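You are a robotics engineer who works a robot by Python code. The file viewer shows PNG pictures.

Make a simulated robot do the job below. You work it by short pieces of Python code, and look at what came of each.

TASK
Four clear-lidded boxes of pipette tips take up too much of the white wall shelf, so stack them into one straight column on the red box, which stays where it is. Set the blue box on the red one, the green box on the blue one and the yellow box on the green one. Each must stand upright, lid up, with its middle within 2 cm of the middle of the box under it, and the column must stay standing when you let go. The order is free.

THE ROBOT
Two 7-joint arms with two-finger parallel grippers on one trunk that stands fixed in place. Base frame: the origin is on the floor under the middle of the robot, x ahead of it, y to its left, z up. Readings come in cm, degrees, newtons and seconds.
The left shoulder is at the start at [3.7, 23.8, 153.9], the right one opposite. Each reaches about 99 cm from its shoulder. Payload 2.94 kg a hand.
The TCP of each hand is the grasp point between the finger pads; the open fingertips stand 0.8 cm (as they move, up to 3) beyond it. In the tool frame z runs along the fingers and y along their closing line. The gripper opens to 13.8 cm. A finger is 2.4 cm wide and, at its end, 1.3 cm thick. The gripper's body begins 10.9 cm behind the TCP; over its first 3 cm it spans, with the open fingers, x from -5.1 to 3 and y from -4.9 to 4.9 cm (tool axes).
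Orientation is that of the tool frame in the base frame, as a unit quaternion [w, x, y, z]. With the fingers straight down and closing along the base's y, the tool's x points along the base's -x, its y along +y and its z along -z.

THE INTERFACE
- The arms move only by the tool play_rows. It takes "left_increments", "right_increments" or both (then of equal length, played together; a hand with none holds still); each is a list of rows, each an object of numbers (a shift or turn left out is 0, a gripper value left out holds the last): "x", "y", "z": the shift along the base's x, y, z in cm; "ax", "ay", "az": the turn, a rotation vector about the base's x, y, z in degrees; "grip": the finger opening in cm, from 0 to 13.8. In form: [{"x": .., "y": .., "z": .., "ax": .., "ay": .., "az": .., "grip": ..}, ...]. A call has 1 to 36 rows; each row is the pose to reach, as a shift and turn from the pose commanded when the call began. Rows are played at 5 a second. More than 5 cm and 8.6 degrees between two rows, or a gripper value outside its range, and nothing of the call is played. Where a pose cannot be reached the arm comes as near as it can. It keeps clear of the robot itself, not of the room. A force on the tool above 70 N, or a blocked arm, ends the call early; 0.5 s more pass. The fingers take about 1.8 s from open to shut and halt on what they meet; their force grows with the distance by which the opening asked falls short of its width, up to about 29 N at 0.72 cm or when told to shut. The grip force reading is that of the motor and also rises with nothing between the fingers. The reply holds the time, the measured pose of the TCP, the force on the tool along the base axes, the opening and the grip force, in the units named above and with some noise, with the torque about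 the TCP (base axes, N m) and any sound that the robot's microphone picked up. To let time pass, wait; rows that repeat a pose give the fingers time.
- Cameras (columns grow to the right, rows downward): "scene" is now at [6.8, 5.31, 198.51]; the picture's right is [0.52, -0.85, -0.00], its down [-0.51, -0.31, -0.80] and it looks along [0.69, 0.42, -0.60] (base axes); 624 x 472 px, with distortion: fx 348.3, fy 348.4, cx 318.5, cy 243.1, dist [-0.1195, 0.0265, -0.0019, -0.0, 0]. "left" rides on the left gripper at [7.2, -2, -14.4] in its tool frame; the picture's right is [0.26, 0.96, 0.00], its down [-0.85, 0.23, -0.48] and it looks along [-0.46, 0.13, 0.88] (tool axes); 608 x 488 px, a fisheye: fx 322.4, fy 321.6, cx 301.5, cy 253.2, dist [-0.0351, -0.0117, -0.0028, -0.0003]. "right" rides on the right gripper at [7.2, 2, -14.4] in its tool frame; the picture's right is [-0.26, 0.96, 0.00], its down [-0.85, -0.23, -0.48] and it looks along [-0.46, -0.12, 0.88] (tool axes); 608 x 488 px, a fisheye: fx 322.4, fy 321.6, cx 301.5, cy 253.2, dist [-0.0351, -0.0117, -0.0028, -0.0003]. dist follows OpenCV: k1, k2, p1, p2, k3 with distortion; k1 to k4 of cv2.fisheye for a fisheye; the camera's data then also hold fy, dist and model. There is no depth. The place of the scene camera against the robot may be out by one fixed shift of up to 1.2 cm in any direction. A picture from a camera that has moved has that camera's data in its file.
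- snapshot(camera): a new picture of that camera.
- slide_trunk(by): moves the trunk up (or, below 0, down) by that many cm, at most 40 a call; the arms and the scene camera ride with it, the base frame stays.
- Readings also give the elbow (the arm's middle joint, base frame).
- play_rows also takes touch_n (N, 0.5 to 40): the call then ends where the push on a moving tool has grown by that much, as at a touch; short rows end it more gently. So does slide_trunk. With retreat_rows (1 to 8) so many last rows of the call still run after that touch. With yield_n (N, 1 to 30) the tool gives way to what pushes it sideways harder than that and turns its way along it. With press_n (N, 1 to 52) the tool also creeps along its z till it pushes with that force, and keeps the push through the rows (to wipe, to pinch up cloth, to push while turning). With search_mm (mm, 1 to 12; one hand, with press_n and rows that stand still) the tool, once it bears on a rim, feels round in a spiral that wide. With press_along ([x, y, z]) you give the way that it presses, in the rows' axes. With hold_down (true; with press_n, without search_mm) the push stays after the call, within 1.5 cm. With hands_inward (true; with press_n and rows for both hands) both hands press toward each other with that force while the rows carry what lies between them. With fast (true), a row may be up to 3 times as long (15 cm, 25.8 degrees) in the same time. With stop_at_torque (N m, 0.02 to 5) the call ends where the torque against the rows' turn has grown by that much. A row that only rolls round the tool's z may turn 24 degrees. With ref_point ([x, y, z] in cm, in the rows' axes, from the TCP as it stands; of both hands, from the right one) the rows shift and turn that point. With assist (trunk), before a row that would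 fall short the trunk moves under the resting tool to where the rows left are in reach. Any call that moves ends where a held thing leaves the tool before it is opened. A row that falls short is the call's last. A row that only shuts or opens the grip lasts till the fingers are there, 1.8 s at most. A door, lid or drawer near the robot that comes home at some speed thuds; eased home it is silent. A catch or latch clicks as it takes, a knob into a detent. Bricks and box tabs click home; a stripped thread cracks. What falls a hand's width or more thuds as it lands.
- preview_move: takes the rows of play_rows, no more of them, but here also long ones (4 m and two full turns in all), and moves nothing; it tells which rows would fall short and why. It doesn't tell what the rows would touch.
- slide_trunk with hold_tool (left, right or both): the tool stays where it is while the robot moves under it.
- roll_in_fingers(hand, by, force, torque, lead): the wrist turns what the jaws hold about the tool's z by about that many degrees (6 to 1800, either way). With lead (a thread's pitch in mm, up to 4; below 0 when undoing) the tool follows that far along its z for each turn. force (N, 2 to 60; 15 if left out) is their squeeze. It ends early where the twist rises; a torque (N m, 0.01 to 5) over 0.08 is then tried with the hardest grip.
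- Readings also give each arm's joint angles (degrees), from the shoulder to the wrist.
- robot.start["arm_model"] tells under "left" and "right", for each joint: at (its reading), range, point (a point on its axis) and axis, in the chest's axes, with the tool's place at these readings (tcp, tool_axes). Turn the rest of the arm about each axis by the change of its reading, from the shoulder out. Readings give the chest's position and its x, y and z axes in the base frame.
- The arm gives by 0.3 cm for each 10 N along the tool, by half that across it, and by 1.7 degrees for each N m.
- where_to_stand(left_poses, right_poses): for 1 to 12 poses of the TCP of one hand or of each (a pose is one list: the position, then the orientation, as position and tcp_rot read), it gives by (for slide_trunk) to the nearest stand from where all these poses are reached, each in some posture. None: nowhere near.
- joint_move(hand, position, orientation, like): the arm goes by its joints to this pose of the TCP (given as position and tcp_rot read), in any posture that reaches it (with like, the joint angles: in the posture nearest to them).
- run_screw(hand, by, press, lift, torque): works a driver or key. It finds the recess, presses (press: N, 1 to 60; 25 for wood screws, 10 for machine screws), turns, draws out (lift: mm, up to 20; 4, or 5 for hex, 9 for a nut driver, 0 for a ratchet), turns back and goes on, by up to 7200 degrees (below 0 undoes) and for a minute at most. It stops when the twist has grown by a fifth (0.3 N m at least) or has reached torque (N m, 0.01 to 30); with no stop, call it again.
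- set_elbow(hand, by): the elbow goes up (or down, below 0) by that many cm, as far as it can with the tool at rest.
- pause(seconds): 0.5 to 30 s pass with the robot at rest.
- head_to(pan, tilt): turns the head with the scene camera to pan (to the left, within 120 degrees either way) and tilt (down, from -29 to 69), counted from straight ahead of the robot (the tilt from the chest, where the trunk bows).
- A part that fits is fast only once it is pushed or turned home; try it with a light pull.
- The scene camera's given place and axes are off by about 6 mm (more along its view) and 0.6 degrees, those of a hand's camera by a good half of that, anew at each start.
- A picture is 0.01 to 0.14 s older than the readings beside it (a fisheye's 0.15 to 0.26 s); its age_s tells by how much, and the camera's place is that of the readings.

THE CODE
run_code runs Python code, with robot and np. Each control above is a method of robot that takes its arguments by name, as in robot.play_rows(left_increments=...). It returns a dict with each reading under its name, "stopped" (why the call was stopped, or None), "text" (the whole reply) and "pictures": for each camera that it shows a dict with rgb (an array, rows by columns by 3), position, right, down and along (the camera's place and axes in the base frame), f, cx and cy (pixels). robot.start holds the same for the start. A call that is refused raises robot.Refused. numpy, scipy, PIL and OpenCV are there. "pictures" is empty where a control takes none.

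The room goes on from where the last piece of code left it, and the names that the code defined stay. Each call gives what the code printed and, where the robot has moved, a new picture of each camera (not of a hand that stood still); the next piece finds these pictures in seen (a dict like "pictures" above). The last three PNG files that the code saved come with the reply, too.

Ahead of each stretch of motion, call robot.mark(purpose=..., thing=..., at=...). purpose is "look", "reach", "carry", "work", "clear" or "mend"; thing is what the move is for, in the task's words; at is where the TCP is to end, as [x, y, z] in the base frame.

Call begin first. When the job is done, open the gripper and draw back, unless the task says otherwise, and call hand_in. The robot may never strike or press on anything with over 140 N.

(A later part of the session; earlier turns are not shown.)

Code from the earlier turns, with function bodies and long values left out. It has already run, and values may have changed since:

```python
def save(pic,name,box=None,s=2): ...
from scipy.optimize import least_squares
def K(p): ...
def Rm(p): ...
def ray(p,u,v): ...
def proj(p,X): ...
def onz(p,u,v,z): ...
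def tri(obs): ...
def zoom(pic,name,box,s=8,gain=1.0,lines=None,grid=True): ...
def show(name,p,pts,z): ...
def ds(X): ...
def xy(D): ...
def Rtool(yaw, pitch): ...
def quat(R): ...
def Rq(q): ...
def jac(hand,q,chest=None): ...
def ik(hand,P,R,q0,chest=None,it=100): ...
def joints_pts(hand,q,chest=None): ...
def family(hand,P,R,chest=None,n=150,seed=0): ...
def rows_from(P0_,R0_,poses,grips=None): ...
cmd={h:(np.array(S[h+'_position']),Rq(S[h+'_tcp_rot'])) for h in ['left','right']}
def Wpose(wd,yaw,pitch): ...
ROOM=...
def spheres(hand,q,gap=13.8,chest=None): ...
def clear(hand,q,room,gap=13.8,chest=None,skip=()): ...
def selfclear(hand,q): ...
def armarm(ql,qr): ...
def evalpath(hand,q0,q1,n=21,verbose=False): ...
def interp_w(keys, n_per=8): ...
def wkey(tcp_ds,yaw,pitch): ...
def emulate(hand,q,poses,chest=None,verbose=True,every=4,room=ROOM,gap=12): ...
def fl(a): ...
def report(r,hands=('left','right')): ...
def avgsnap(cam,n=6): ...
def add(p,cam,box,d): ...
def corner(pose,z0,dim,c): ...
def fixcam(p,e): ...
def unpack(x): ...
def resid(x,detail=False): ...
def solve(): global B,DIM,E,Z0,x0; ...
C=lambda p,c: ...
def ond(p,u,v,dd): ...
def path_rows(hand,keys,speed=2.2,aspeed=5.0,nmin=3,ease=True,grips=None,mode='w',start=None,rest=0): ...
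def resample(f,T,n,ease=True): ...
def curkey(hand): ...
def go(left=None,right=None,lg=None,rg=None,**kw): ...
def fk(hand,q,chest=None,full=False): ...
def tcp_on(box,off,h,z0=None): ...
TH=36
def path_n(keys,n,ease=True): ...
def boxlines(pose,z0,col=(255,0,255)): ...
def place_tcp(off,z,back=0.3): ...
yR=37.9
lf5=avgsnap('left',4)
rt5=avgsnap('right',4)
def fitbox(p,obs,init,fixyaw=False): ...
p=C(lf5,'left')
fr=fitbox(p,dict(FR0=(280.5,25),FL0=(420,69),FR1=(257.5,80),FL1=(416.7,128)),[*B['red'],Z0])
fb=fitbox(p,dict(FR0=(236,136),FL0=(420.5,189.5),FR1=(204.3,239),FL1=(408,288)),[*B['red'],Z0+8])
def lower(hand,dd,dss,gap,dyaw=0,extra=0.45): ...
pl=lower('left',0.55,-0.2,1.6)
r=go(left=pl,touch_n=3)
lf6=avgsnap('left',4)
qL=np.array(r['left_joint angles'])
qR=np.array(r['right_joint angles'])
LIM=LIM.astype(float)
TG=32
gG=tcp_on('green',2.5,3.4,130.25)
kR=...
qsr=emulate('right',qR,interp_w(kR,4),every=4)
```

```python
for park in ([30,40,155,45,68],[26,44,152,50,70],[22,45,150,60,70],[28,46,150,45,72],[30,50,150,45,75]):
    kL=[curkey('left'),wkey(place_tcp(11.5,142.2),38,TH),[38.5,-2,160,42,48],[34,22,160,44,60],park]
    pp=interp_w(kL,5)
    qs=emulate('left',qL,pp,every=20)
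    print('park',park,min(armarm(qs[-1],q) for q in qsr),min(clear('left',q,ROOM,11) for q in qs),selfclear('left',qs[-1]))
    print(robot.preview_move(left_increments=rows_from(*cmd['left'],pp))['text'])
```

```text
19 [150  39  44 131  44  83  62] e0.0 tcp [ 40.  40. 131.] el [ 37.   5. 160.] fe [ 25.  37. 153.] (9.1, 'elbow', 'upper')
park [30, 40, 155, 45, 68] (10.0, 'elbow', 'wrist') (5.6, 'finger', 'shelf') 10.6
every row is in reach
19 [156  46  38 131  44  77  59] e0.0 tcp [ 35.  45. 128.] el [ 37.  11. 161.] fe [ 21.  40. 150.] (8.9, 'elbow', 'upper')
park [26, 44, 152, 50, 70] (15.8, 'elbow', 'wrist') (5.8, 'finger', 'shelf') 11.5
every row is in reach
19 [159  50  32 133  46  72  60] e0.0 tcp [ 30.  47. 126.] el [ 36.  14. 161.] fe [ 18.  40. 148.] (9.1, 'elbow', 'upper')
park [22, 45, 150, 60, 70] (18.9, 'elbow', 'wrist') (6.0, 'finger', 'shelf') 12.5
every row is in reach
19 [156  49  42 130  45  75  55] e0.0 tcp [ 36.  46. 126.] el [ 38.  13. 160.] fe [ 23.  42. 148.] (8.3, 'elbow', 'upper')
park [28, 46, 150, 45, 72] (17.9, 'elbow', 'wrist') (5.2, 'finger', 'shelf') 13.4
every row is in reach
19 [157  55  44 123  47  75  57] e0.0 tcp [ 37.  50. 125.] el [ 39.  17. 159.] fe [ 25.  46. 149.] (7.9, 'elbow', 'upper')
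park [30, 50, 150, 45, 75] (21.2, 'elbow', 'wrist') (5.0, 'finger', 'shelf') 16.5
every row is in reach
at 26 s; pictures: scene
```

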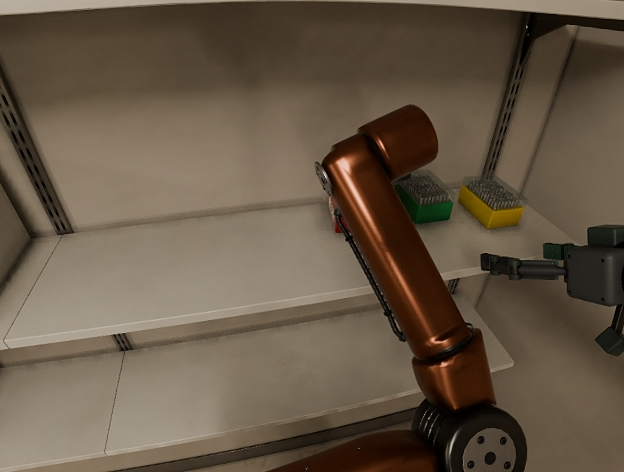

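```python
P_=ds(cmd['left'][0]); a=np.radians(37.9-45); u=np.array([np.cos(a),np.sin(a),0])
kL=[curkey('left'),wkey(P_-5*u+[0,0,0.6],37.9,TH),wkey(P_-9.5*u+[0,0,1.8],38,TH+1),[38,-2,160,42,48],[33.5,22,160,45,60],[28,42,155,48,68]]
pl=path_n(kL,33)
gG=tcp_on('green',2.5,3.4,130.25); yG=44.8
kR=[curkey('right'),wkey(gG+[-9.5,0,1.8],yG,TG)]
pr=[cmd['right']]*19+path_n(kR,14)
qs=emulate('left',qL,pl,every=40); q2=emulate('right',qR,pr,every=40)
print([tuple(np.round(ds(p[0])-P_,1).tolist()) for p in pl[:9]])
print(min(armarm(a_,b_) for a_,b_ in zip(qs,q2)),min(clear('left',q,ROOM,11) for q in qs),min(clear('right',q,ROOM,11) for q in q2))
print(max(np.linalg.norm(a_[0]-b_[0]) for a_,b_ in zip(pl[1:],pl[:-1])))
pv=robot.preview_move(left_increments=rows_from(*cmd['left'],pl),right_increments=rows_from(*cmd['right'],pr))['text']; print(pv)
if pv.startswith('every row'):
    robot.mark(purpose='clear',thing='blue box',at=fl(pl[-1][0]))
    r=go(left=[cmd['left']],lg=[11.2])
    if r['left_finger_gap']>10.7:
        r=go(left=pl,right=pr)
```

```text
[(-0.2, 0.0, 0.0), (-1.0, 0.1, 0.0), (-2.1, 0.3, 0.1), (-3.7, 0.5, 0.4), (-5.8, 0.7, 0.8), (-8.7, 1.0, 1.6), (-9.7, 1.7, 1.9), (-10.3, 3.6, 2.0), (-10.8, 6.4, 2.0)]
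(6.9, 'elbow', 'finger') (6.1, 'finger', 'shelf') (3.4, 'finger', 'shelf')
3.8733800680985313
every row is in reach
t 26.6 stopped None chest [1.94, -0.01, 123.26]
left tcp_ds [ 68.78 -25.68 140.15] yaw 37.8 pitch 36.1 roll -0.0 q [111.0, -23.7, 68.9, 107.2, 97.2, 83.8, 156.6] el [ 23.59 -24.64 129.2 ] F [-0.2, -0.3, 0.3] T [-0.01, -0.01, 0.02] gap 11.2 gf 0.1
left joints allow a turn about the tool's z of [340.0, -10.0]
t 34.3 stopped None chest [2.13, -0.02, 122.94]
left tcp_ds [ 37.63  42.67 131.09] yaw 48.1 pitch 67.9 roll 0.1 q [154.2, 40.5, 41.1, 129.4, 42.6, 80.2, 63.8] el [ 35.33   7.76 161.09] F [0.3, 0.0, 1.0] T [0.03, 0.01, 0.03] gap 11.2 gf 0.0
right tcp_ds [ 59.57 -42.43 135.45] yaw 44.4 pitch 32.0 roll -0.2 q [103.4, 40.5, -62.6, 92.1, 73.0, -55.6, 39.3] el [  5.64 -52.38 136.43] F [-0.1, 0.0, 0.7] T [0.0, 0.0, -0.02] gap 10.98 gf 0.1
left joints allow a turn about the tool's z of [250.0, -130.0]
right joints allow a turn about the tool's z of [190.0, -210.0]
at 34 s; pictures: scene, right, left
```

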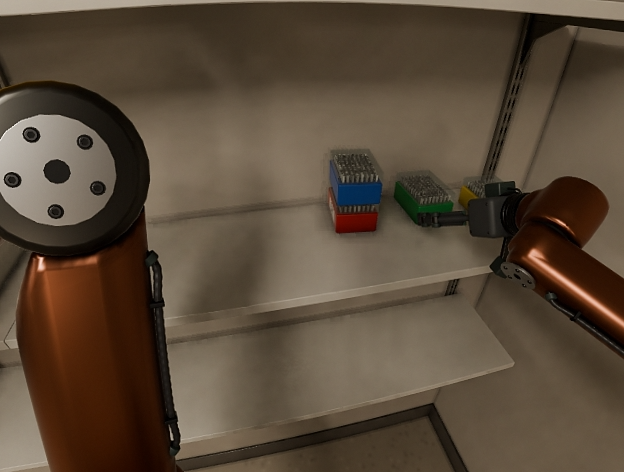

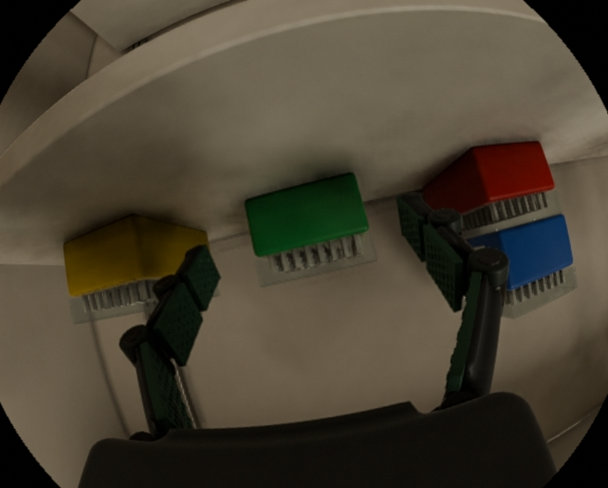

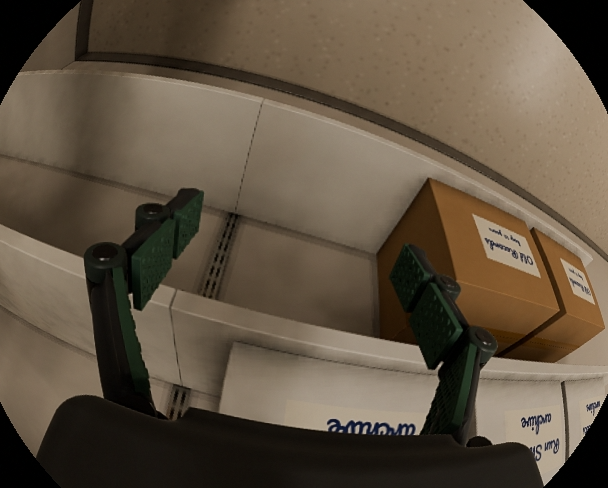

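```python
CH={'p':np.array(r['chest position']),'R':np.array(r['chest axes']).T}
rt7=avgsnap('right',4); sc7=avgsnap('scene',3)
zoom(C(rt7,'right'),'a.png',(230,160,390,300),6,2.0,lines=boxlines(B['green'],Z0))
zoom(C(rt7,'right'),'b.png',(410,130,590,330),5,2.0,lines=boxlines(B['red'],Z0)+boxlines(B['red'],Z0+6.5,(0,255,255)))
zoom(C(rt7,'right'),'c.png',(50,200,230,335),6,2.0,lines=boxlines(B['yellow'],Z0))
# left camera housing as seen by the right camera earlier
c5=lf5['position']; p=C(rt5,'right'); dist=np.linalg.norm(c5-lf5['along']*1.3-p['position'])
for u_,v_ in [(535,258.5),(546,262),(555,279),(521,274),(540,295)]:
    print(ds(p['position']+dist*ray(p,u_,v_))-ds(c5))
```

```text
[-1.22  0.13 -0.84]
[-1.86  0.95 -0.3 ]
[-2.45  1.32  1.33]
[-0.45 -1.35  0.19]
[-1.63 -0.22  2.38]
at 34 s; pictures: a.png, b.png, c.png
```

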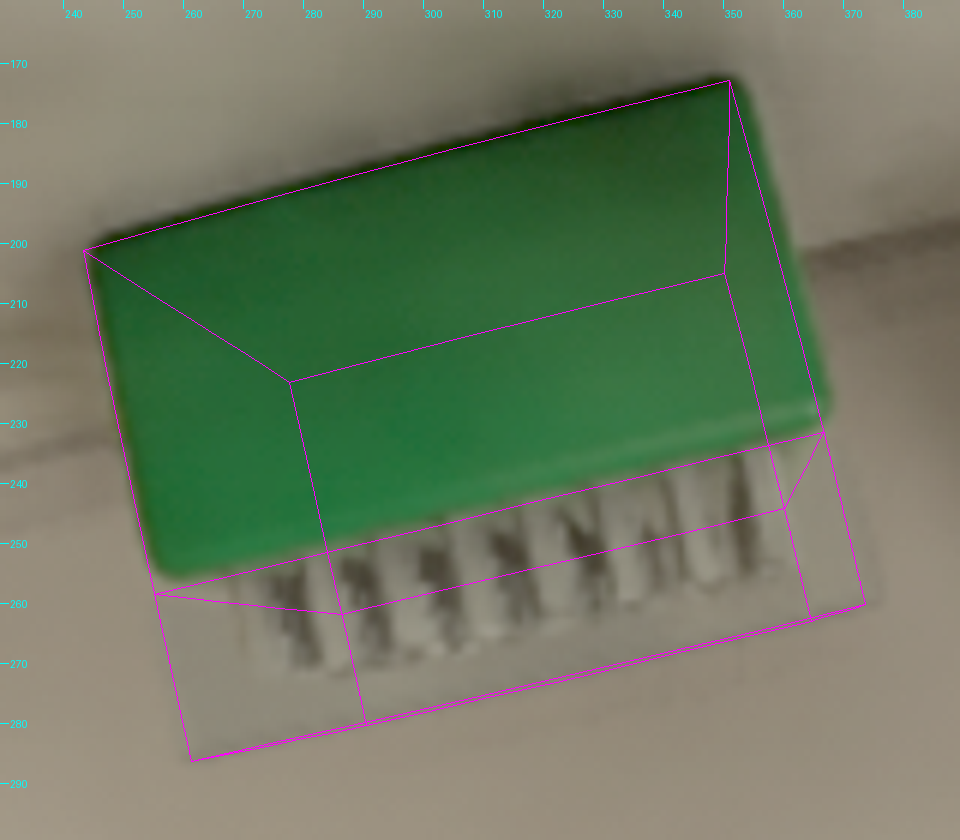

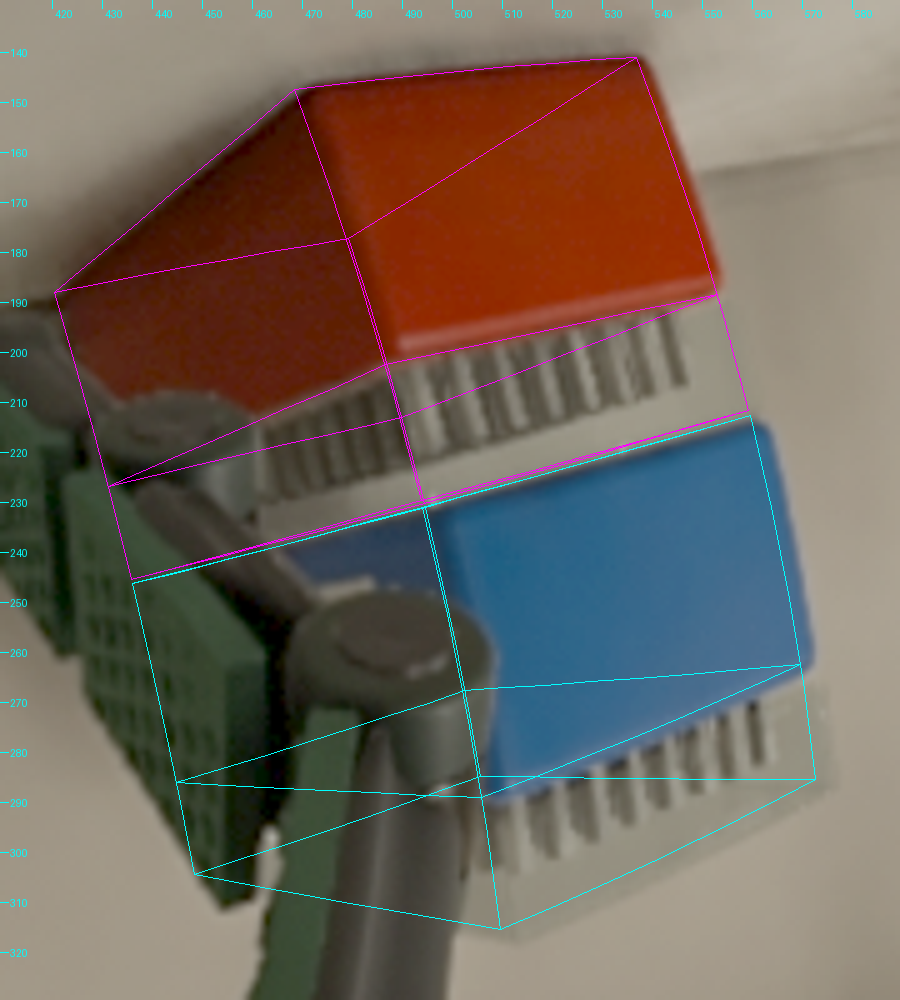

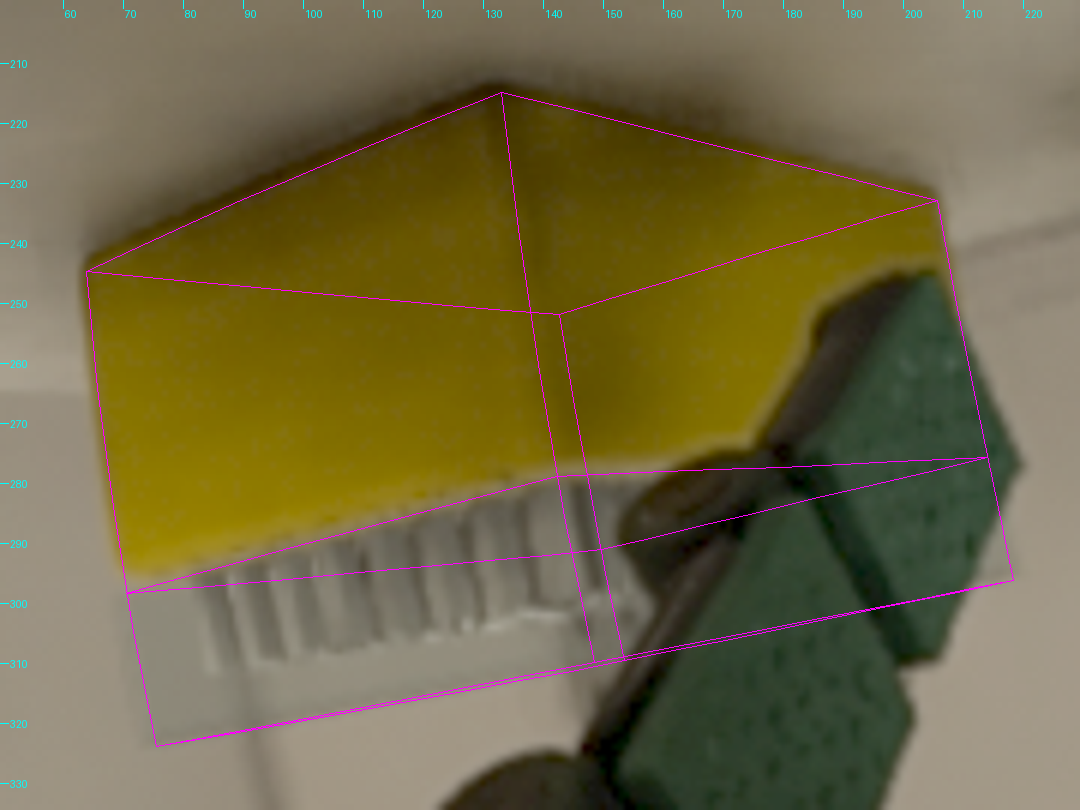

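```python
TG=30; gG=np.array([69.05,-42.5,133.6]); yG=44.8
pr=path_rows('right',[curkey('right'),wkey(gG+[-4.5,0,0.6],yG,TG),wkey(gG,yG,TG)],speed=1.7); n=len(pr)
qR=np.array(r['right_joint angles'])
OTH={'stack':([65,-30.9,130],[78,-20.8,143.3]),'yellow':([60.4,-61.4,130],[72.6,-52.9,136.7])}
qs=emulate('right',qR,pr,every=n); print(min(clear('right',q,OTH,11) for q in qs))
pv=robot.preview_move(right_increments=rows_from(*cmd['right'],pr))['text']; print(n,pv)
if pv.startswith('every row'):
    robot.mark(purpose='reach',thing='green box',at=fl(pr[-1][0]))
    r=go(right=pr+[pr[-1]],rg=list(np.linspace(11,10.4,n))+[7.3])
```

```text
7 [105  27 -65  71  73 -49  31] e0.0 tcp [ 69. -42. 134.] el [ 13. -47. 135.] fe [ 45. -37. 144.] (1.4, 'cam', 'shelf')
(2.5, 'finger', 'yellow')
8 every row is in reach
t 37.2 stopped None chest [2.13, -0.02, 122.94]
right tcp_ds [ 69.24 -42.53 133.67] yaw 44.9 pitch 30.0 roll -0.1 q [104.8, 26.3, -64.1, 70.4, 72.6, -49.4, 30.5] el [ 13.11 -47.01 134.87] F [0.3, -0.8, 0.4] T [0.01, 0.03, -0.01] gap 8.39 gf 28.6
right joints allow a turn about the tool's z of [190.0, -200.0]
at 37 s; pictures: scene, right
```

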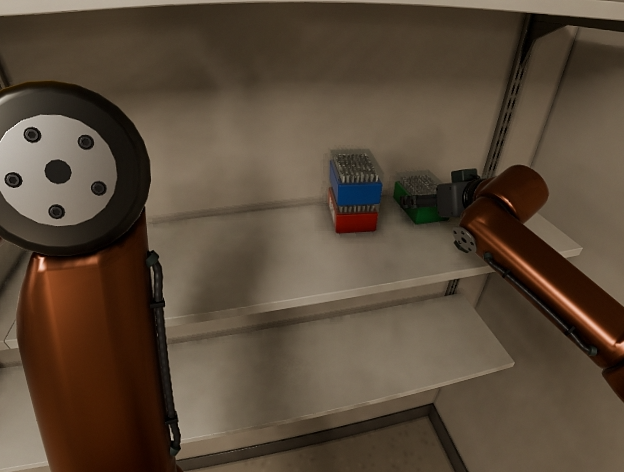

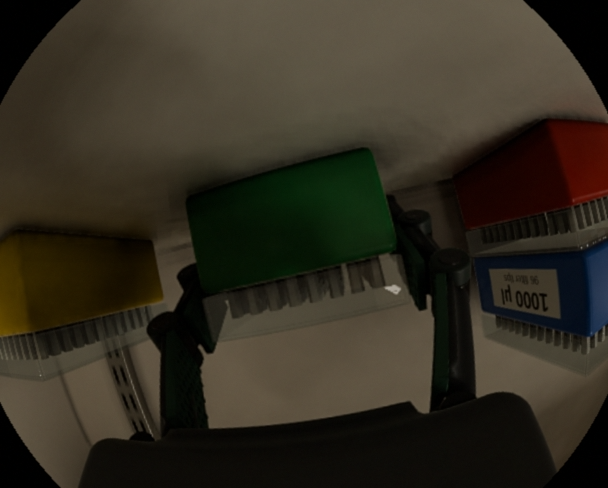

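```python
def heldclear(poses,off,h,room):
    best=(1e9,)
    for P,R in poses:
        yaw=np.arctan2(-R[0,1],R[1,1]); ux=np.array([np.cos(yaw),np.sin(yaw),0]); uy=np.array([-np.sin(yaw),np.cos(yaw),0])
        pts=ds(np.array([P+ux*(off+a)+uy*b+[0,0,c-h] for a in np.linspace(-6.1,6.1,5) for b in (-4.25,0,4.25) for c in (0,3.2,6.5)]))
        for k,(lo,hi) in room.items():
            dd=np.linalg.norm(np.maximum(np.maximum(np.array(lo)-pts,pts-np.array(hi)),0),axis=1).min()
            if dd<best[0]: best=(round(float(dd),1),k,np.round(ds(P),1).tolist())
    return best
rt8=avgsnap('right',3)
hov=place_tcp(2.5,133.6+13.0+1.6,0.8); print(hov)
keys=[curkey('right'),wkey(gG+[-0.7,0,5],yG,TG),wkey(gG+[-1.6,0.8,11.8],43.5,TG),wkey([67.3,-36.5,148.4],41,TG),wkey(hov+[-0.5,-4,0.3],38.4,TG),wkey(hov,yR,TG)]
pr=path_rows('right',keys,speed=2.3); print(len(pr))
qs=emulate('right',r['right_joint angles'],pr,every=3,gap=8.4)
print(min(clear('right',q,OTH,8.4) for q in qs),min(clear('right',q,{'u':ROOM['upper']},8.4) for q in qs),heldclear(pr,2.5,3.4,{'stack':OTH['stack']}),heldclear(pr,2.5,3.4,{'wall':ROOM['wall']}))
pv=robot.preview_move(right_increments=rows_from(*cmd['right'],pr))['text']; print(pv)
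if pv.startswith('every row') and heldclear(pr,2.5,3.4,{'stack':OTH['stack']})[0]>1.2:
    robot.mark(purpose='carry',thing='green box',at=fl(xy(place_tcp(2.5,146.6))))
    r=go(right=pr)
```

```text
[ 68.32 -25.42 148.2 ]
17
2 [107  27 -63  69  75 -52  29] e0.0 tcp [ 69. -42. 137.] el [ 13. -47. 136.] fe [ 45. -37. 147.] (4.4, 'cam', 'shelf')
5 [114  26 -60  62  81 -56  24] e0.0 tcp [ 68. -42. 144.] el [ 13. -44. 140.] fe [ 44. -36. 154.] (9.1, 'wrist', 'upper')
8 [119  23 -60  59  80 -60  29] e0.0 tcp [ 67. -38. 148.] el [ 14. -41. 143.] fe [ 44. -31. 158.] (5.3, 'wrist', 'upper')
11 [122  20 -63  63  77 -62  39] e0.0 tcp [ 68. -32. 148.] el [ 15. -39. 144.] fe [ 44. -25. 158.] (4.7, 'wrist', 'upper')
14 [125  16 -64  63  74 -63  46] e0.0 tcp [ 68. -27. 148.] el [ 16. -36. 145.] fe [ 44. -19. 157.] (4.6, 'wrist', 'upper')
(3.2, 'finger', 'stack') (4.5, 'wrist', 'u') (1.5, 'stack', [68.3, -25.4, 148.2]) (0.9, 'wall', [69.0, -42.5, 133.9])
every row is in reach
t 41.6 stopped None chest [2.15, 0.0, 122.89]
right tcp_ds [ 68.48 -25.39 148.2 ] yaw 38.0 pitch 30.2 roll -0.2 q [126.4, 15.1, -64.3, 61.8, 74.4, -63.2, 47.0] el [ 16.18 -34.89 145.24] F [-0.1, 0.8, -0.3] T [-0.04, 0.02, 0.01] gap 8.39 gf 28.8
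right joints allow a turn about the tool's z of [130.0, -220.0]
at 42 s; pictures: scene, right
```

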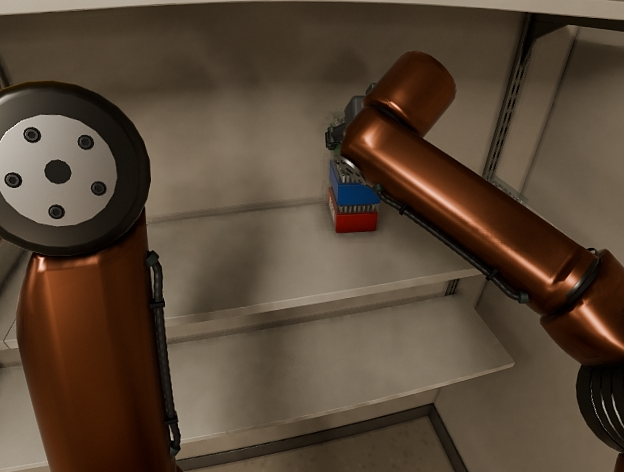

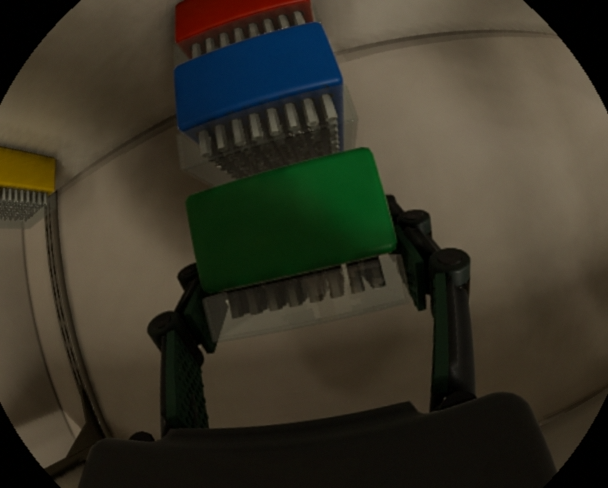

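```python
rt9=avgsnap('right',4)
zoom(rt9,'a.png',(160,5,380,205),5,2.0)
zoom(rt9,'b.png',(170,135,430,350),4,2.0)
```

```text
at 42 s; pictures: a.png, b.png
```

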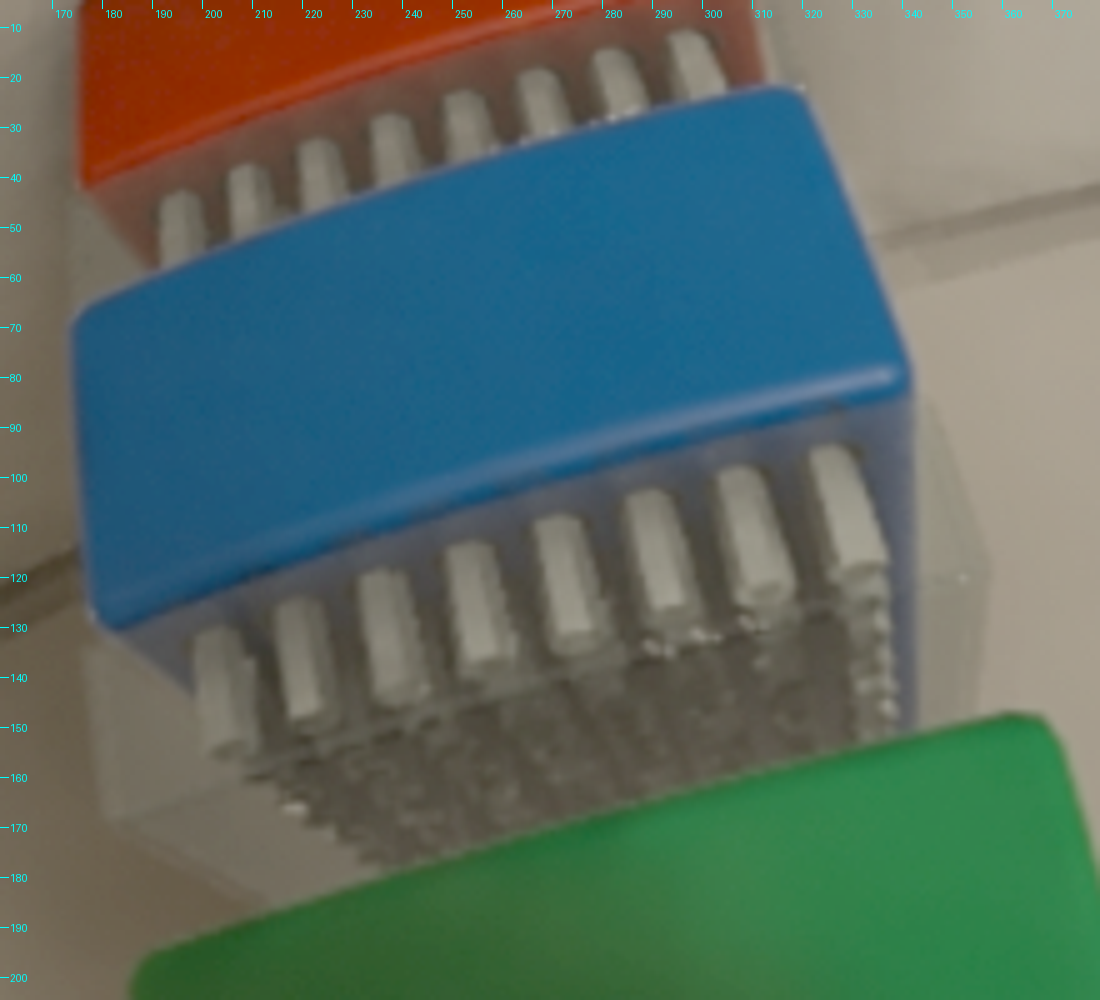

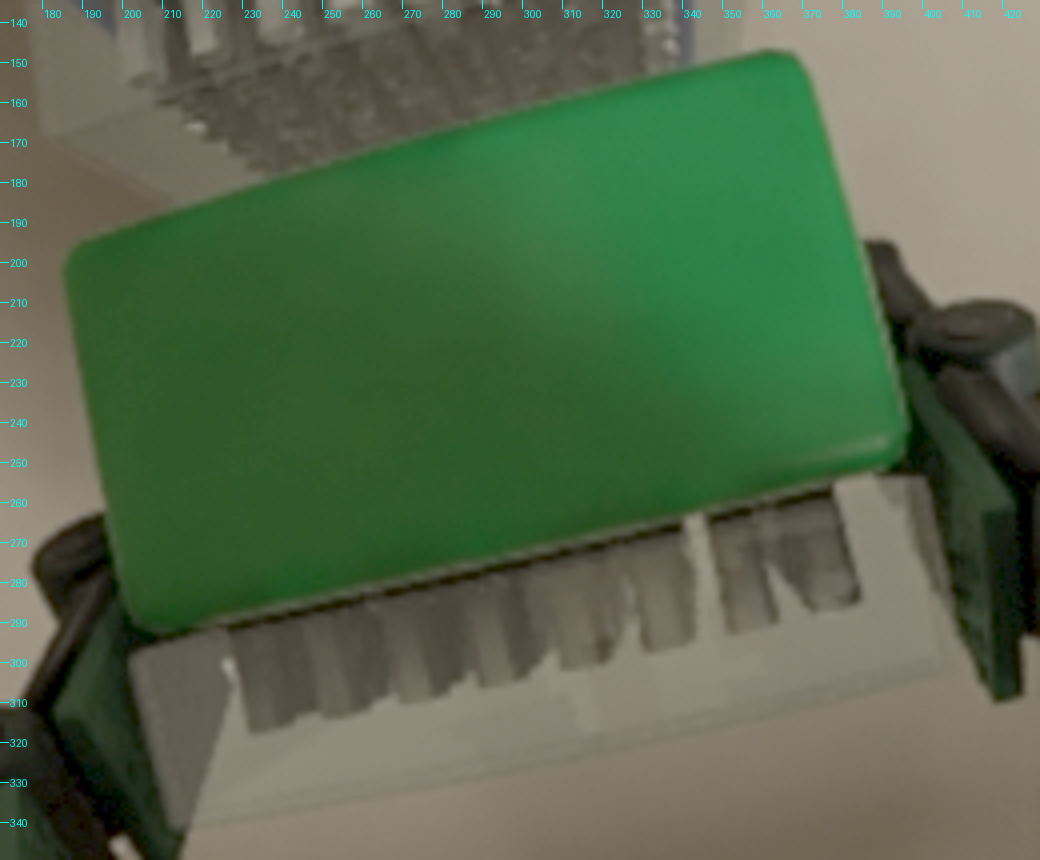

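```python
p=C(rt9,'right')
f1=fitbox(p,dict(FR0=(173.7,67.5),FL0=(319,20.5),FR1=(178,132),FL1=(343.3,82.5)),[*B['red'],Z0+6.5]); print('blue',f1)
f2=fitbox(p,dict(FR0=(184.5,196.5),FL0=(369,144.7),FR1=(201.5,295),FL1=(398.5,250)),[*B['red'],Z0+14.5]); print('green',f2)
print(f1[0]-f2[0])
```

```text
blue (array([ 71.04, -25.7 ,  37.83, 136.98]), np.float64(0.33480889578680717))
green (array([ 70.48, -25.5 ,  38.14, 144.85]), np.float64(1.165701149229875))
[ 0.56 -0.2  -0.3  -7.88]
at 42 s; pictures: none, as the robot has not moved
```

```python
pr=lower('right',0.62,-0.22,1.5,dyaw=-0.1)
pv=robot.preview_move(right_increments=rows_from(*cmd['right'],pr))['text']; print(len(pr),pv)
robot.mark(purpose='carry',thing='green box',at=fl(cmd['right'][0]+xy([0.62,-0.22,-1.5])))
r=go(right=pr,touch_n=3)
```

```text
10 every row is in reach
t 44.0 stopped stopped in row 9 (right hand): the force on the tool changed by as much as was asked; the commanded pose now lies on the row's line, as far along as the tool got chest [2.01, -0.03, 123.02]
right tcp_ds [ 69.01 -25.5  146.85] yaw 37.8 pitch 30.0 roll -0.1 q [125.0, 15.0, -64.8, 62.9, 72.8, -62.3, 48.2] el [ 16.83 -35.4  144.14] F [0.0, -0.4, 1.5] T [0.0, 0.06, 0.03] gap 8.39 gf 28.8
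right joints allow a turn about the tool's z of [130.0, -220.0]
at 44 s; pictures: scene, right
```

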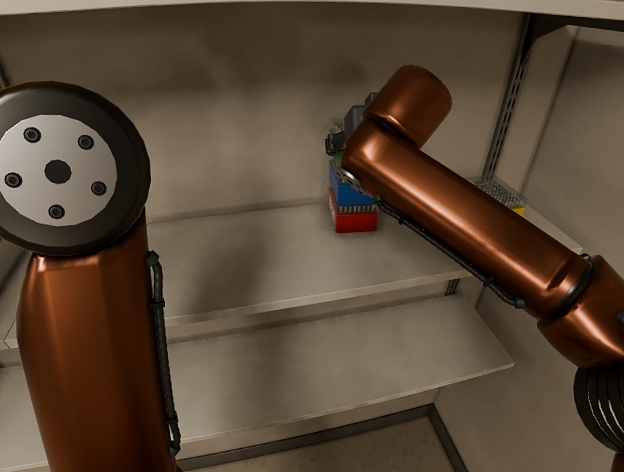

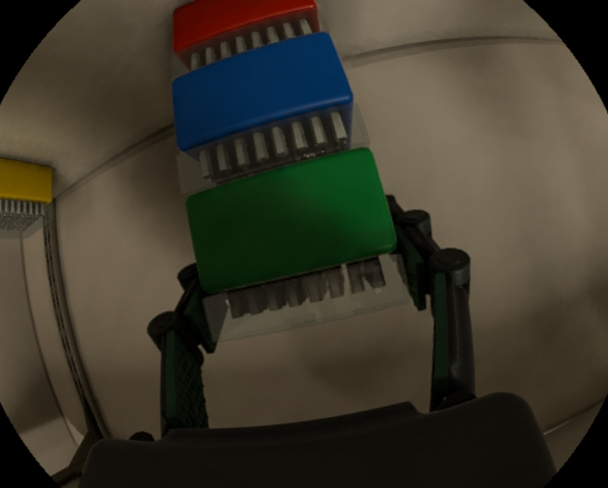

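```python
CH={'p':np.array(r['chest position']),'R':np.array(r['chest axes']).T}
P_=ds(cmd['right'][0]); TY=21; gY=np.array([63.0,-57.12,133.55]); yY=45.0
kR=[curkey('right'),wkey(P_-5*u+[0,0,0.3],37.9,TG),wkey(P_-9.5*u+[0,0,0.5],38,TG-1),wkey([54.5,-39,143],41.5,25),wkey([53.5,-53,137],44.6,21.7),wkey(gY+[-7.3,0,1.2],yY,TY),wkey(gY+[-4,0,0.5],yY,TY),wkey(gY,yY,TY)]
pr=path_n(kR,31)
print([tuple(np.round(ds(p[0]),1).tolist()) for p in pr])
qs=emulate('right',r['right_joint angles'],pr,every=6,gap=11.2)
YB={'y':([60.4,-61.4,130],[72.6,-52.9,136.7])}
print([clear('right',q,YB,11.2)[0] for q in qs[18:]],min(clear('right',q,ROOM,11.2) for q in qs))
pv=robot.preview_move(right_increments=rows_from(*cmd['right'],pr))['text']; print(pv)
```

```text
[(68.8, -25.5, 146.9), (68.3, -25.4, 146.9), (67.5, -25.3, 147.0), (66.3, -25.1, 147.1), (64.7, -25.0, 147.1), (62.7, -24.7, 147.2), (60.4, -24.4, 147.3), (59.0, -24.4, 147.3), (58.0, -25.4, 147.1), (57.1, -27.0, 146.7), (56.3, -29.2, 146.1), (55.7, -31.7, 145.3), (55.2, -34.3, 144.5), (54.8, -36.8, 143.7), (54.5, -39.0, 143.0), (54.3, -41.0, 142.3), (54.0, -43.0, 141.5), (53.8, -45.1, 140.6), (53.7, -47.1, 139.8), (53.5, -49.1, 138.9), (53.5, -51.0, 138.0), (53.5, -52.9, 137.1), (54.0, -55.0, 136.1), (55.1, -56.8, 135.1), (56.6, -57.1, 134.5), (58.7, -57.1, 134.1), (60.2, -57.1, 133.9), (61.4, -57.1, 133.7), (62.3, -57.1, 133.6), (62.8, -57.1, 133.6), (63.0, -57.1, 133.6)]
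5 [123  24 -64  81  71 -67  58] e0.0 tcp [ 63. -25. 147.] el [ 13. -40. 146.] fe [ 38. -18. 155.] (8.6, 'wrist', 'upper')
11 [114  40 -61 101  67 -64  60] e0.0 tcp [ 56. -32. 145.] el [  6. -49. 143.] fe [ 31. -26. 152.] (14.1, 'body', 'upper')
17 [101  51 -60 103  68 -51  46] e0.0 tcp [ 54. -45. 141.] el [ -1. -55. 137.] fe [ 29. -40. 147.] (13.7, 'cam', 'shelf')
23 [ 93  53 -60  92  77 -39  25] e0.0 tcp [ 55. -57. 135.] el [ -3. -57. 132.] fe [ 30. -51. 142.] (8.5, 'body', 'shelf')
29 [ 96  41 -62  76  79 -37  18] e0.0 tcp [ 63. -57. 134.] el [  5. -54. 132.] fe [ 38. -51. 141.] (2.1, 'cam', 'shelf')
[5.7, 5.4, 5.2, 5.1, 4.6, 3.7, 2.5, 1.0, 0.6, 0.6, 0.6, 0.6, 0.6] (1.6, 'finger', 'shelf')
every row is in reach
at 44 s; pictures: scene
```

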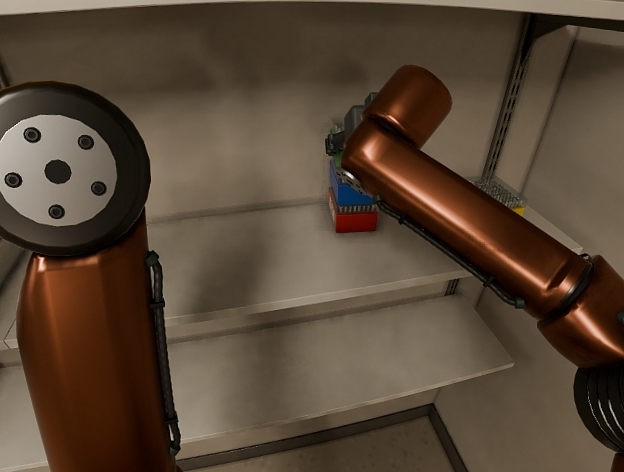

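```python
robot.mark(purpose='clear',thing='green box',at=fl(pr[7][0]))
r=go(right=[cmd['right']],rg=[11.6])
if r['right_finger_gap']>11:
    robot.mark(purpose='reach',thing='yellow box',at=fl(pr[-1][0]))
    r=go(right=pr)
    rt10=avgsnap('right',3)
    zoom(C(rt10,'right'),'a.png',(130,140,470,400),3,2.0,lines=boxlines(B['yellow'],Z0))
```

```text
t 44.8 stopped None chest [2.02, -0.03, 123.03]
right tcp_ds [ 68.98 -25.46 146.81] yaw 37.4 pitch 30.1 roll -0.1 q [125.1, 14.9, -65.0, 63.1, 72.5, -62.6, 48.9] el [ 16.99 -35.28 144.67] F [-0.7, 0.5, 1.1] T [0.01, 0.0, 0.01] gap 11.63 gf 0.0
right joints allow a turn about the tool's z of [130.0, -220.0]
t 51.7 stopped None chest [1.95, 0.08, 123.2]
right tcp_ds [ 62.86 -57.04 133.65] yaw 44.9 pitch 20.9 roll -0.3 q [95.3, 41.1, -61.7, 75.8, 77.9, -37.6, 17.8] el [  4.76 -53.92 131.8 ] F [-0.3, 0.4, 0.5] T [-0.01, 0.01, -0.01] gap 11.63 gf 0.1
right joints allow a turn about the tool's z of [160.0, -190.0]
at 52 s; pictures: scene, right, a.png
```

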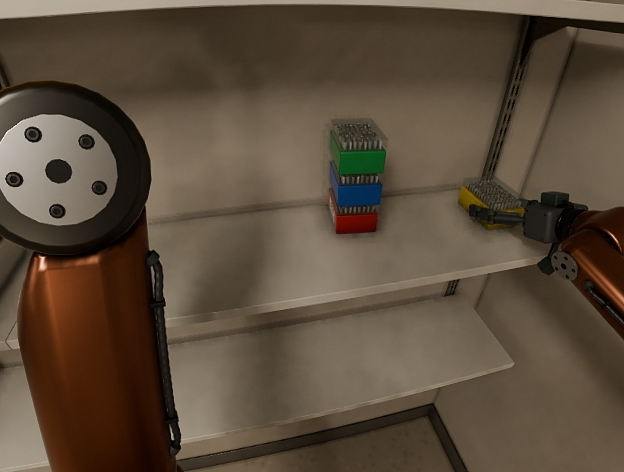

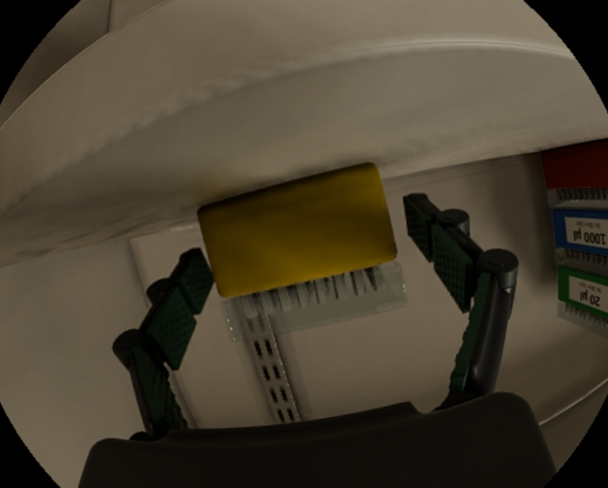

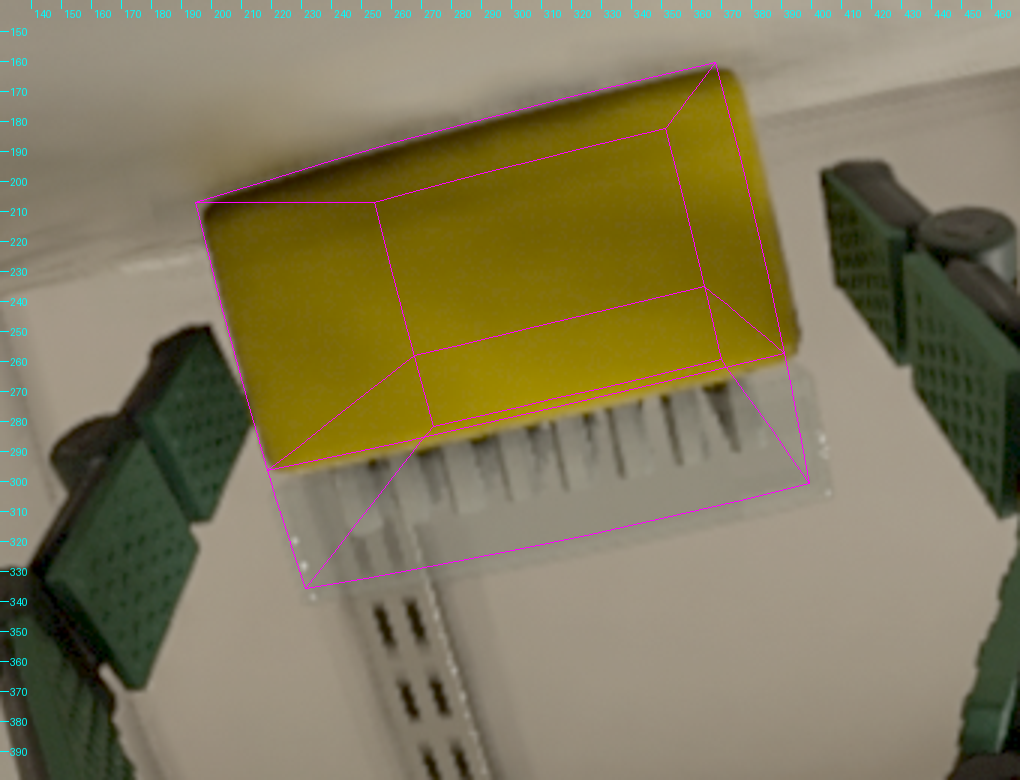

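```python
CH={'p':np.array(r['chest position']),'R':np.array(r['chest axes']).T}
offY=3.4
hov=place_tcp(offY,133.58+19.75+1.4,0.9); print(hov)
keys=[curkey('right'),wkey(gY+[-0.1,0.7,5],yY,TY),wkey([63.6,-50.5,149],43,TY),wkey([65,-40,154.7],40.3,TY),wkey(hov+[-0.8,-5,0.15],38.3,TY),wkey(hov,yR,TY)]
pr=path_rows('right',keys,speed=2.6); print(len(pr))
qs=emulate('right',r['right_joint angles'],pr,every=4,gap=8.4)
ST={'stack':([65,-30.9,130],[78,-20.8,150.0])}
c1=min(clear('right',q,ST,8.4) for q in qs); c2=min(clear('right',q,{k:ROOM[k] for k in ('upper','bracket')},8.4) for q in qs); c3=heldclear(pr,offY,3.35,ST)
print(c1,c2,c3,heldclear(pr,offY,3.35,{'wall':ROOM['wall']}))
pv=robot.preview_move(right_increments=rows_from(*cmd['right'],pr))['text']; print(pv)
if pv.startswith('every row') and c2[0]>2.3 and c3[0]>1.1:
    robot.mark(purpose='reach',thing='yellow box',at=fl(cmd['right'][0]))
    r=go(right=[cmd['right']],rg=[7.3])
    if 8.1<r['right_finger_gap']<8.7 and r['right_grip_force']>20:
        robot.mark(purpose='carry',thing='yellow box',at=fl(xy(place_tcp(offY,153.35))))
        r=go(right=pr)
```

```text
[ 67.33 -25.29 154.73]
23
3 [ 99  40 -60  72  82 -41  15] e0.0 tcp [ 63. -57. 138.] el [  6. -53. 134.] fe [ 38. -50. 146.] (4.6, 'cam', 'shelf')
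7 [109  37 -60  67  83 -47  19] e0.0 tcp [ 63. -52. 147.] el [  8. -50. 139.] fe [ 39. -46. 154.] (7.4, 'body', 'bracket')
11 [117  33 -61  65  80 -52  27] e0.0 tcp [ 64. -45. 153.] el [ 10. -46. 144.] fe [ 40. -38. 159.] (6.2, 'flange', 'upper')
15 [122  28 -64  67  75 -55  40] e0.0 tcp [ 66. -36. 155.] el [ 12. -42. 146.] fe [ 41. -29. 160.] (4.0, 'flange', 'upper')
19 [127  21 -66  66  70 -57  50] e0.0 tcp [ 67. -28. 155.] el [ 14. -37. 147.] fe [ 42. -20. 159.] (3.3, 'flange', 'upper')
(3.2, 'finger', 'stack') (3.3, 'flange', 'upper') (1.4, 'stack', [67.3, -25.3, 154.7]) (1.2, 'wall', [67.3, -25.3, 154.7])
every row is in reach
t 52.8 stopped None chest [1.95, 0.07, 123.2]
right tcp_ds [ 62.85 -57.06 133.63] yaw 44.7 pitch 20.9 roll 0.1 q [95.2, 41.1, -61.5, 75.8, 78.1, -37.6, 17.8] el [  4.64 -54.05 131.67] F [-0.4, -0.8, -0.3] T [-0.02, 0.0, 0.02] gap 8.39 gf 29.0
right joints allow a turn about the tool's z of [160.0, -190.0]
t 58.0 stopped None chest [2.04, 0.09, 123.07]
right tcp_ds [ 67.4  -25.34 154.58] yaw 37.7 pitch 21.0 roll 0.1 q [128.9, 19.2, -66.3, 65.7, 70.0, -57.7, 52.6] el [ 14.72 -35.96 147.56] F [-0.8, 0.1, -0.8] T [0.0, 0.01, -0.02] gap 8.39 gf 29.0
right joints allow a turn about the tool's z of [160.0, -220.0]
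at 58 s; pictures: scene, right
```

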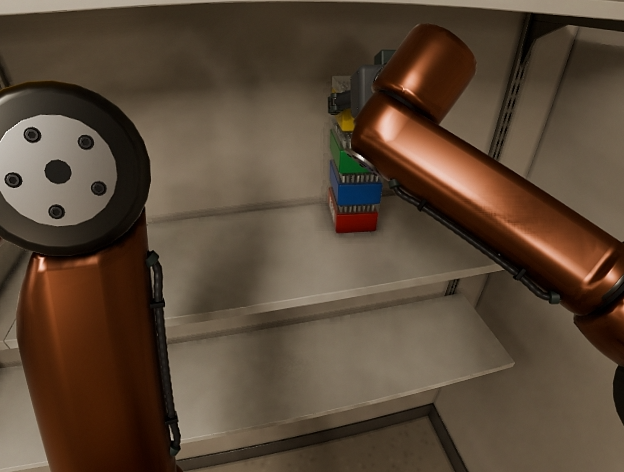

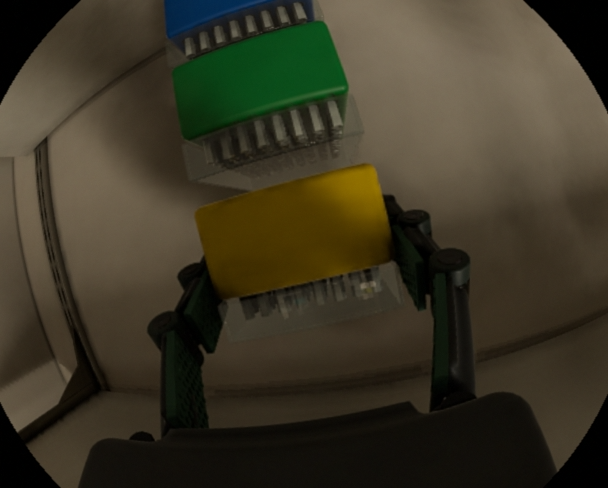

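```python
rt11=avgsnap('right',4)
zoom(rt11,'a.png',(160,5,380,205),5,2.0)
zoom(rt11,'b.png',(175,150,420,350),4,2.0)
```

```text
at 58 s; pictures: a.png, b.png
```

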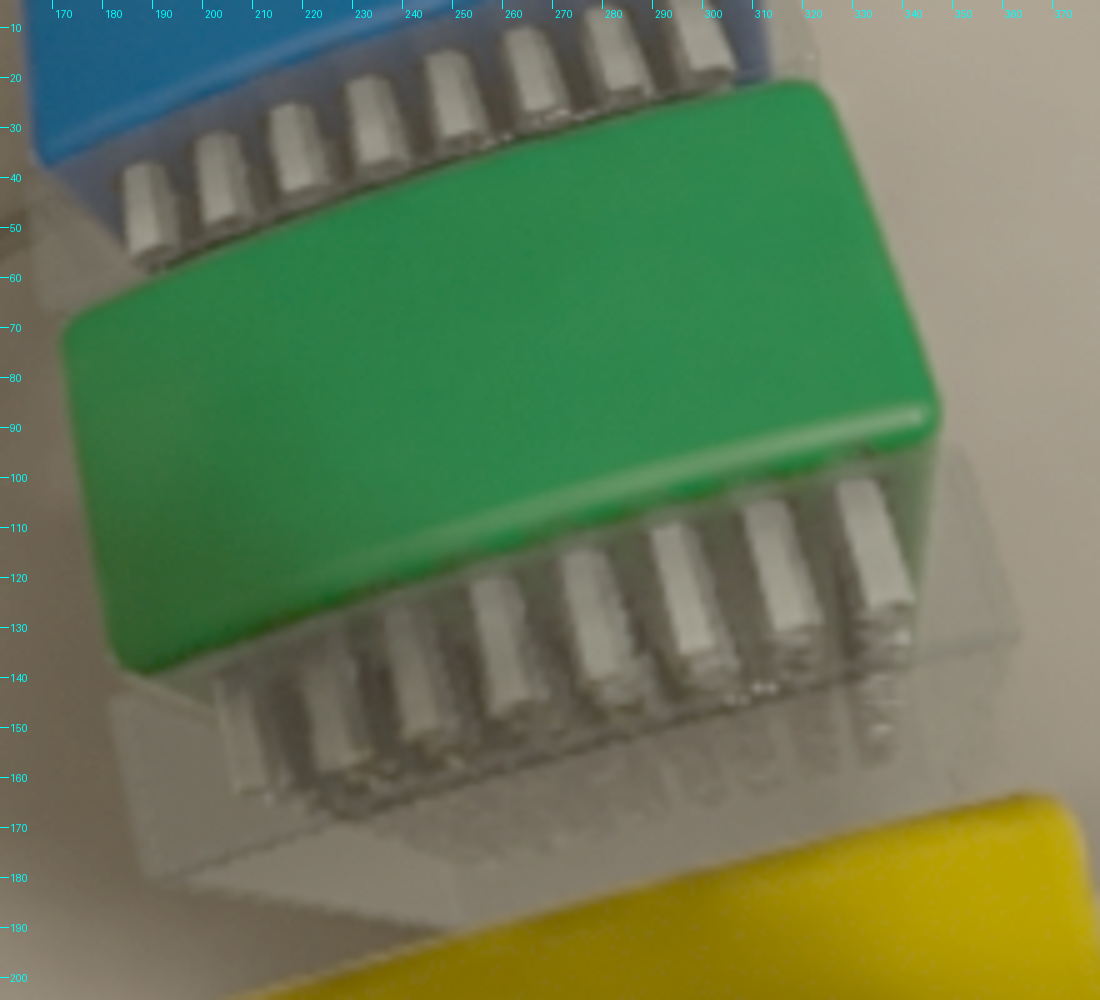

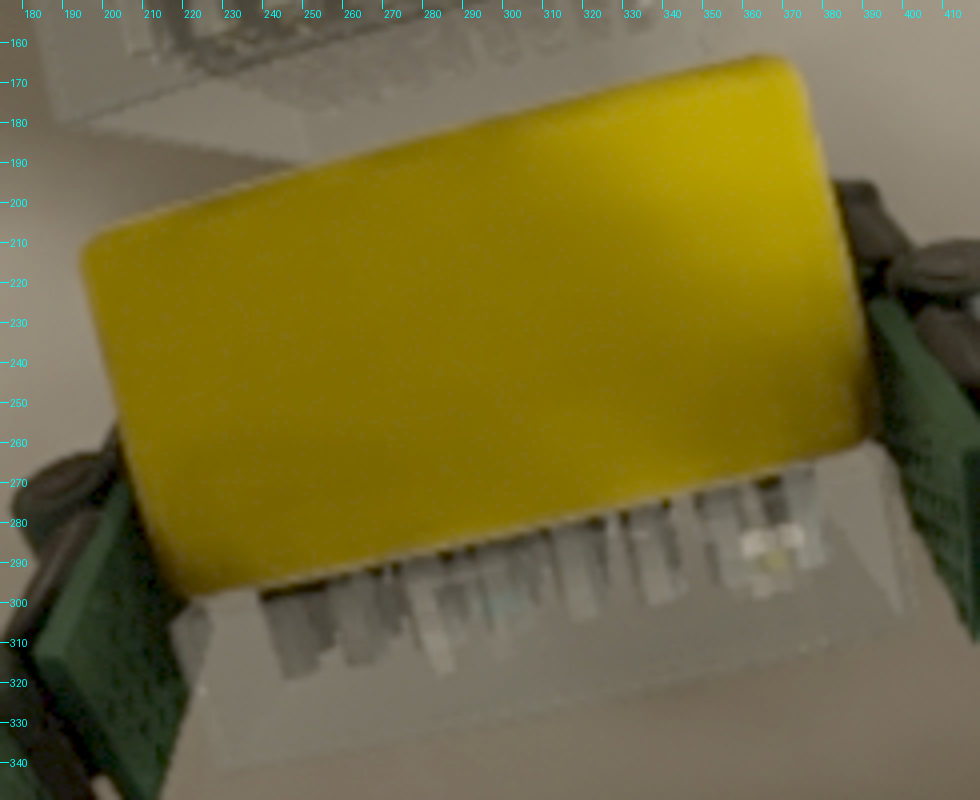

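```python
p=C(rt11,'right')
f1=fitbox(p,dict(FR0=(171.3,68.5),FL0=(324,19),FR1=(182.5,141),FL1=(349.7,90.5)),[*B['red'],Z0+13]); print('green',f1)
f2=fitbox(p,dict(FR0=(193,209),FL0=(374,161),FR1=(217.5,300),FL1=(395,258.5)),[*B['red'],Z0+21]); print('yellow',f2)
print(f1[0]-f2[0])
```

```text
green (array([ 71.08, -25.65,  37.92, 143.51]), np.float64(0.3557419737553573))
yellow (array([ 70.65, -25.8 ,  35.79, 151.29]), np.float64(1.816037400889627))
[ 0.44  0.16  2.13 -7.79]
at 58 s; pictures: none, as the robot has not moved
```

```python
f2=fitbox(p,dict(FR0=(193,209),FL0=(374,161),FR1=(217.5,300),FL1=(395,258.5)),[71.5,-25.8,37.8,Z0+21],True); print('yellow',f2)
dlt=f1[0]-f2[0]; print(dlt)
dd,dss=float(np.clip(dlt[0]+0.05,0.2,0.8)),float(np.clip(dlt[1],-0.4,0.2))
pr=lower('right',dd,dss,1.3)
pv=robot.preview_move(right_increments=rows_from(*cmd['right'],pr))['text']; print(len(pr),pv)
robot.mark(purpose='carry',thing='yellow box',at=fl(cmd['right'][0]+xy([dd,dss,-1.3])))
r=go(right=pr,touch_n=3)
```

```text
yellow (array([ 70.63, -25.63,  37.79, 151.29]), np.float64(2.0215182609895237))
[ 0.45 -0.02  0.13 -7.79]
10 every row is in reach
t 60.7 stopped stopped in row 10 (right hand): the force on the tool changed by as much as was asked; the commanded pose now lies on the row's line, as far along as the tool got chest [2.03, 0.08, 123.07]
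right tcp_ds [ 67.77 -25.46 153.39] yaw 37.7 pitch 20.8 roll 0.1 q [127.6, 19.1, -66.7, 67.0, 68.3, -57.1, 54.0] el [ 14.73 -36.37 147.24] F [1.0, 0.8, 1.8] T [0.02, 0.03, 0.02] gap 8.39 gf 29.4
right joints allow a turn about the tool's z of [160.0, -230.0]
at 61 s; pictures: scene, right
```

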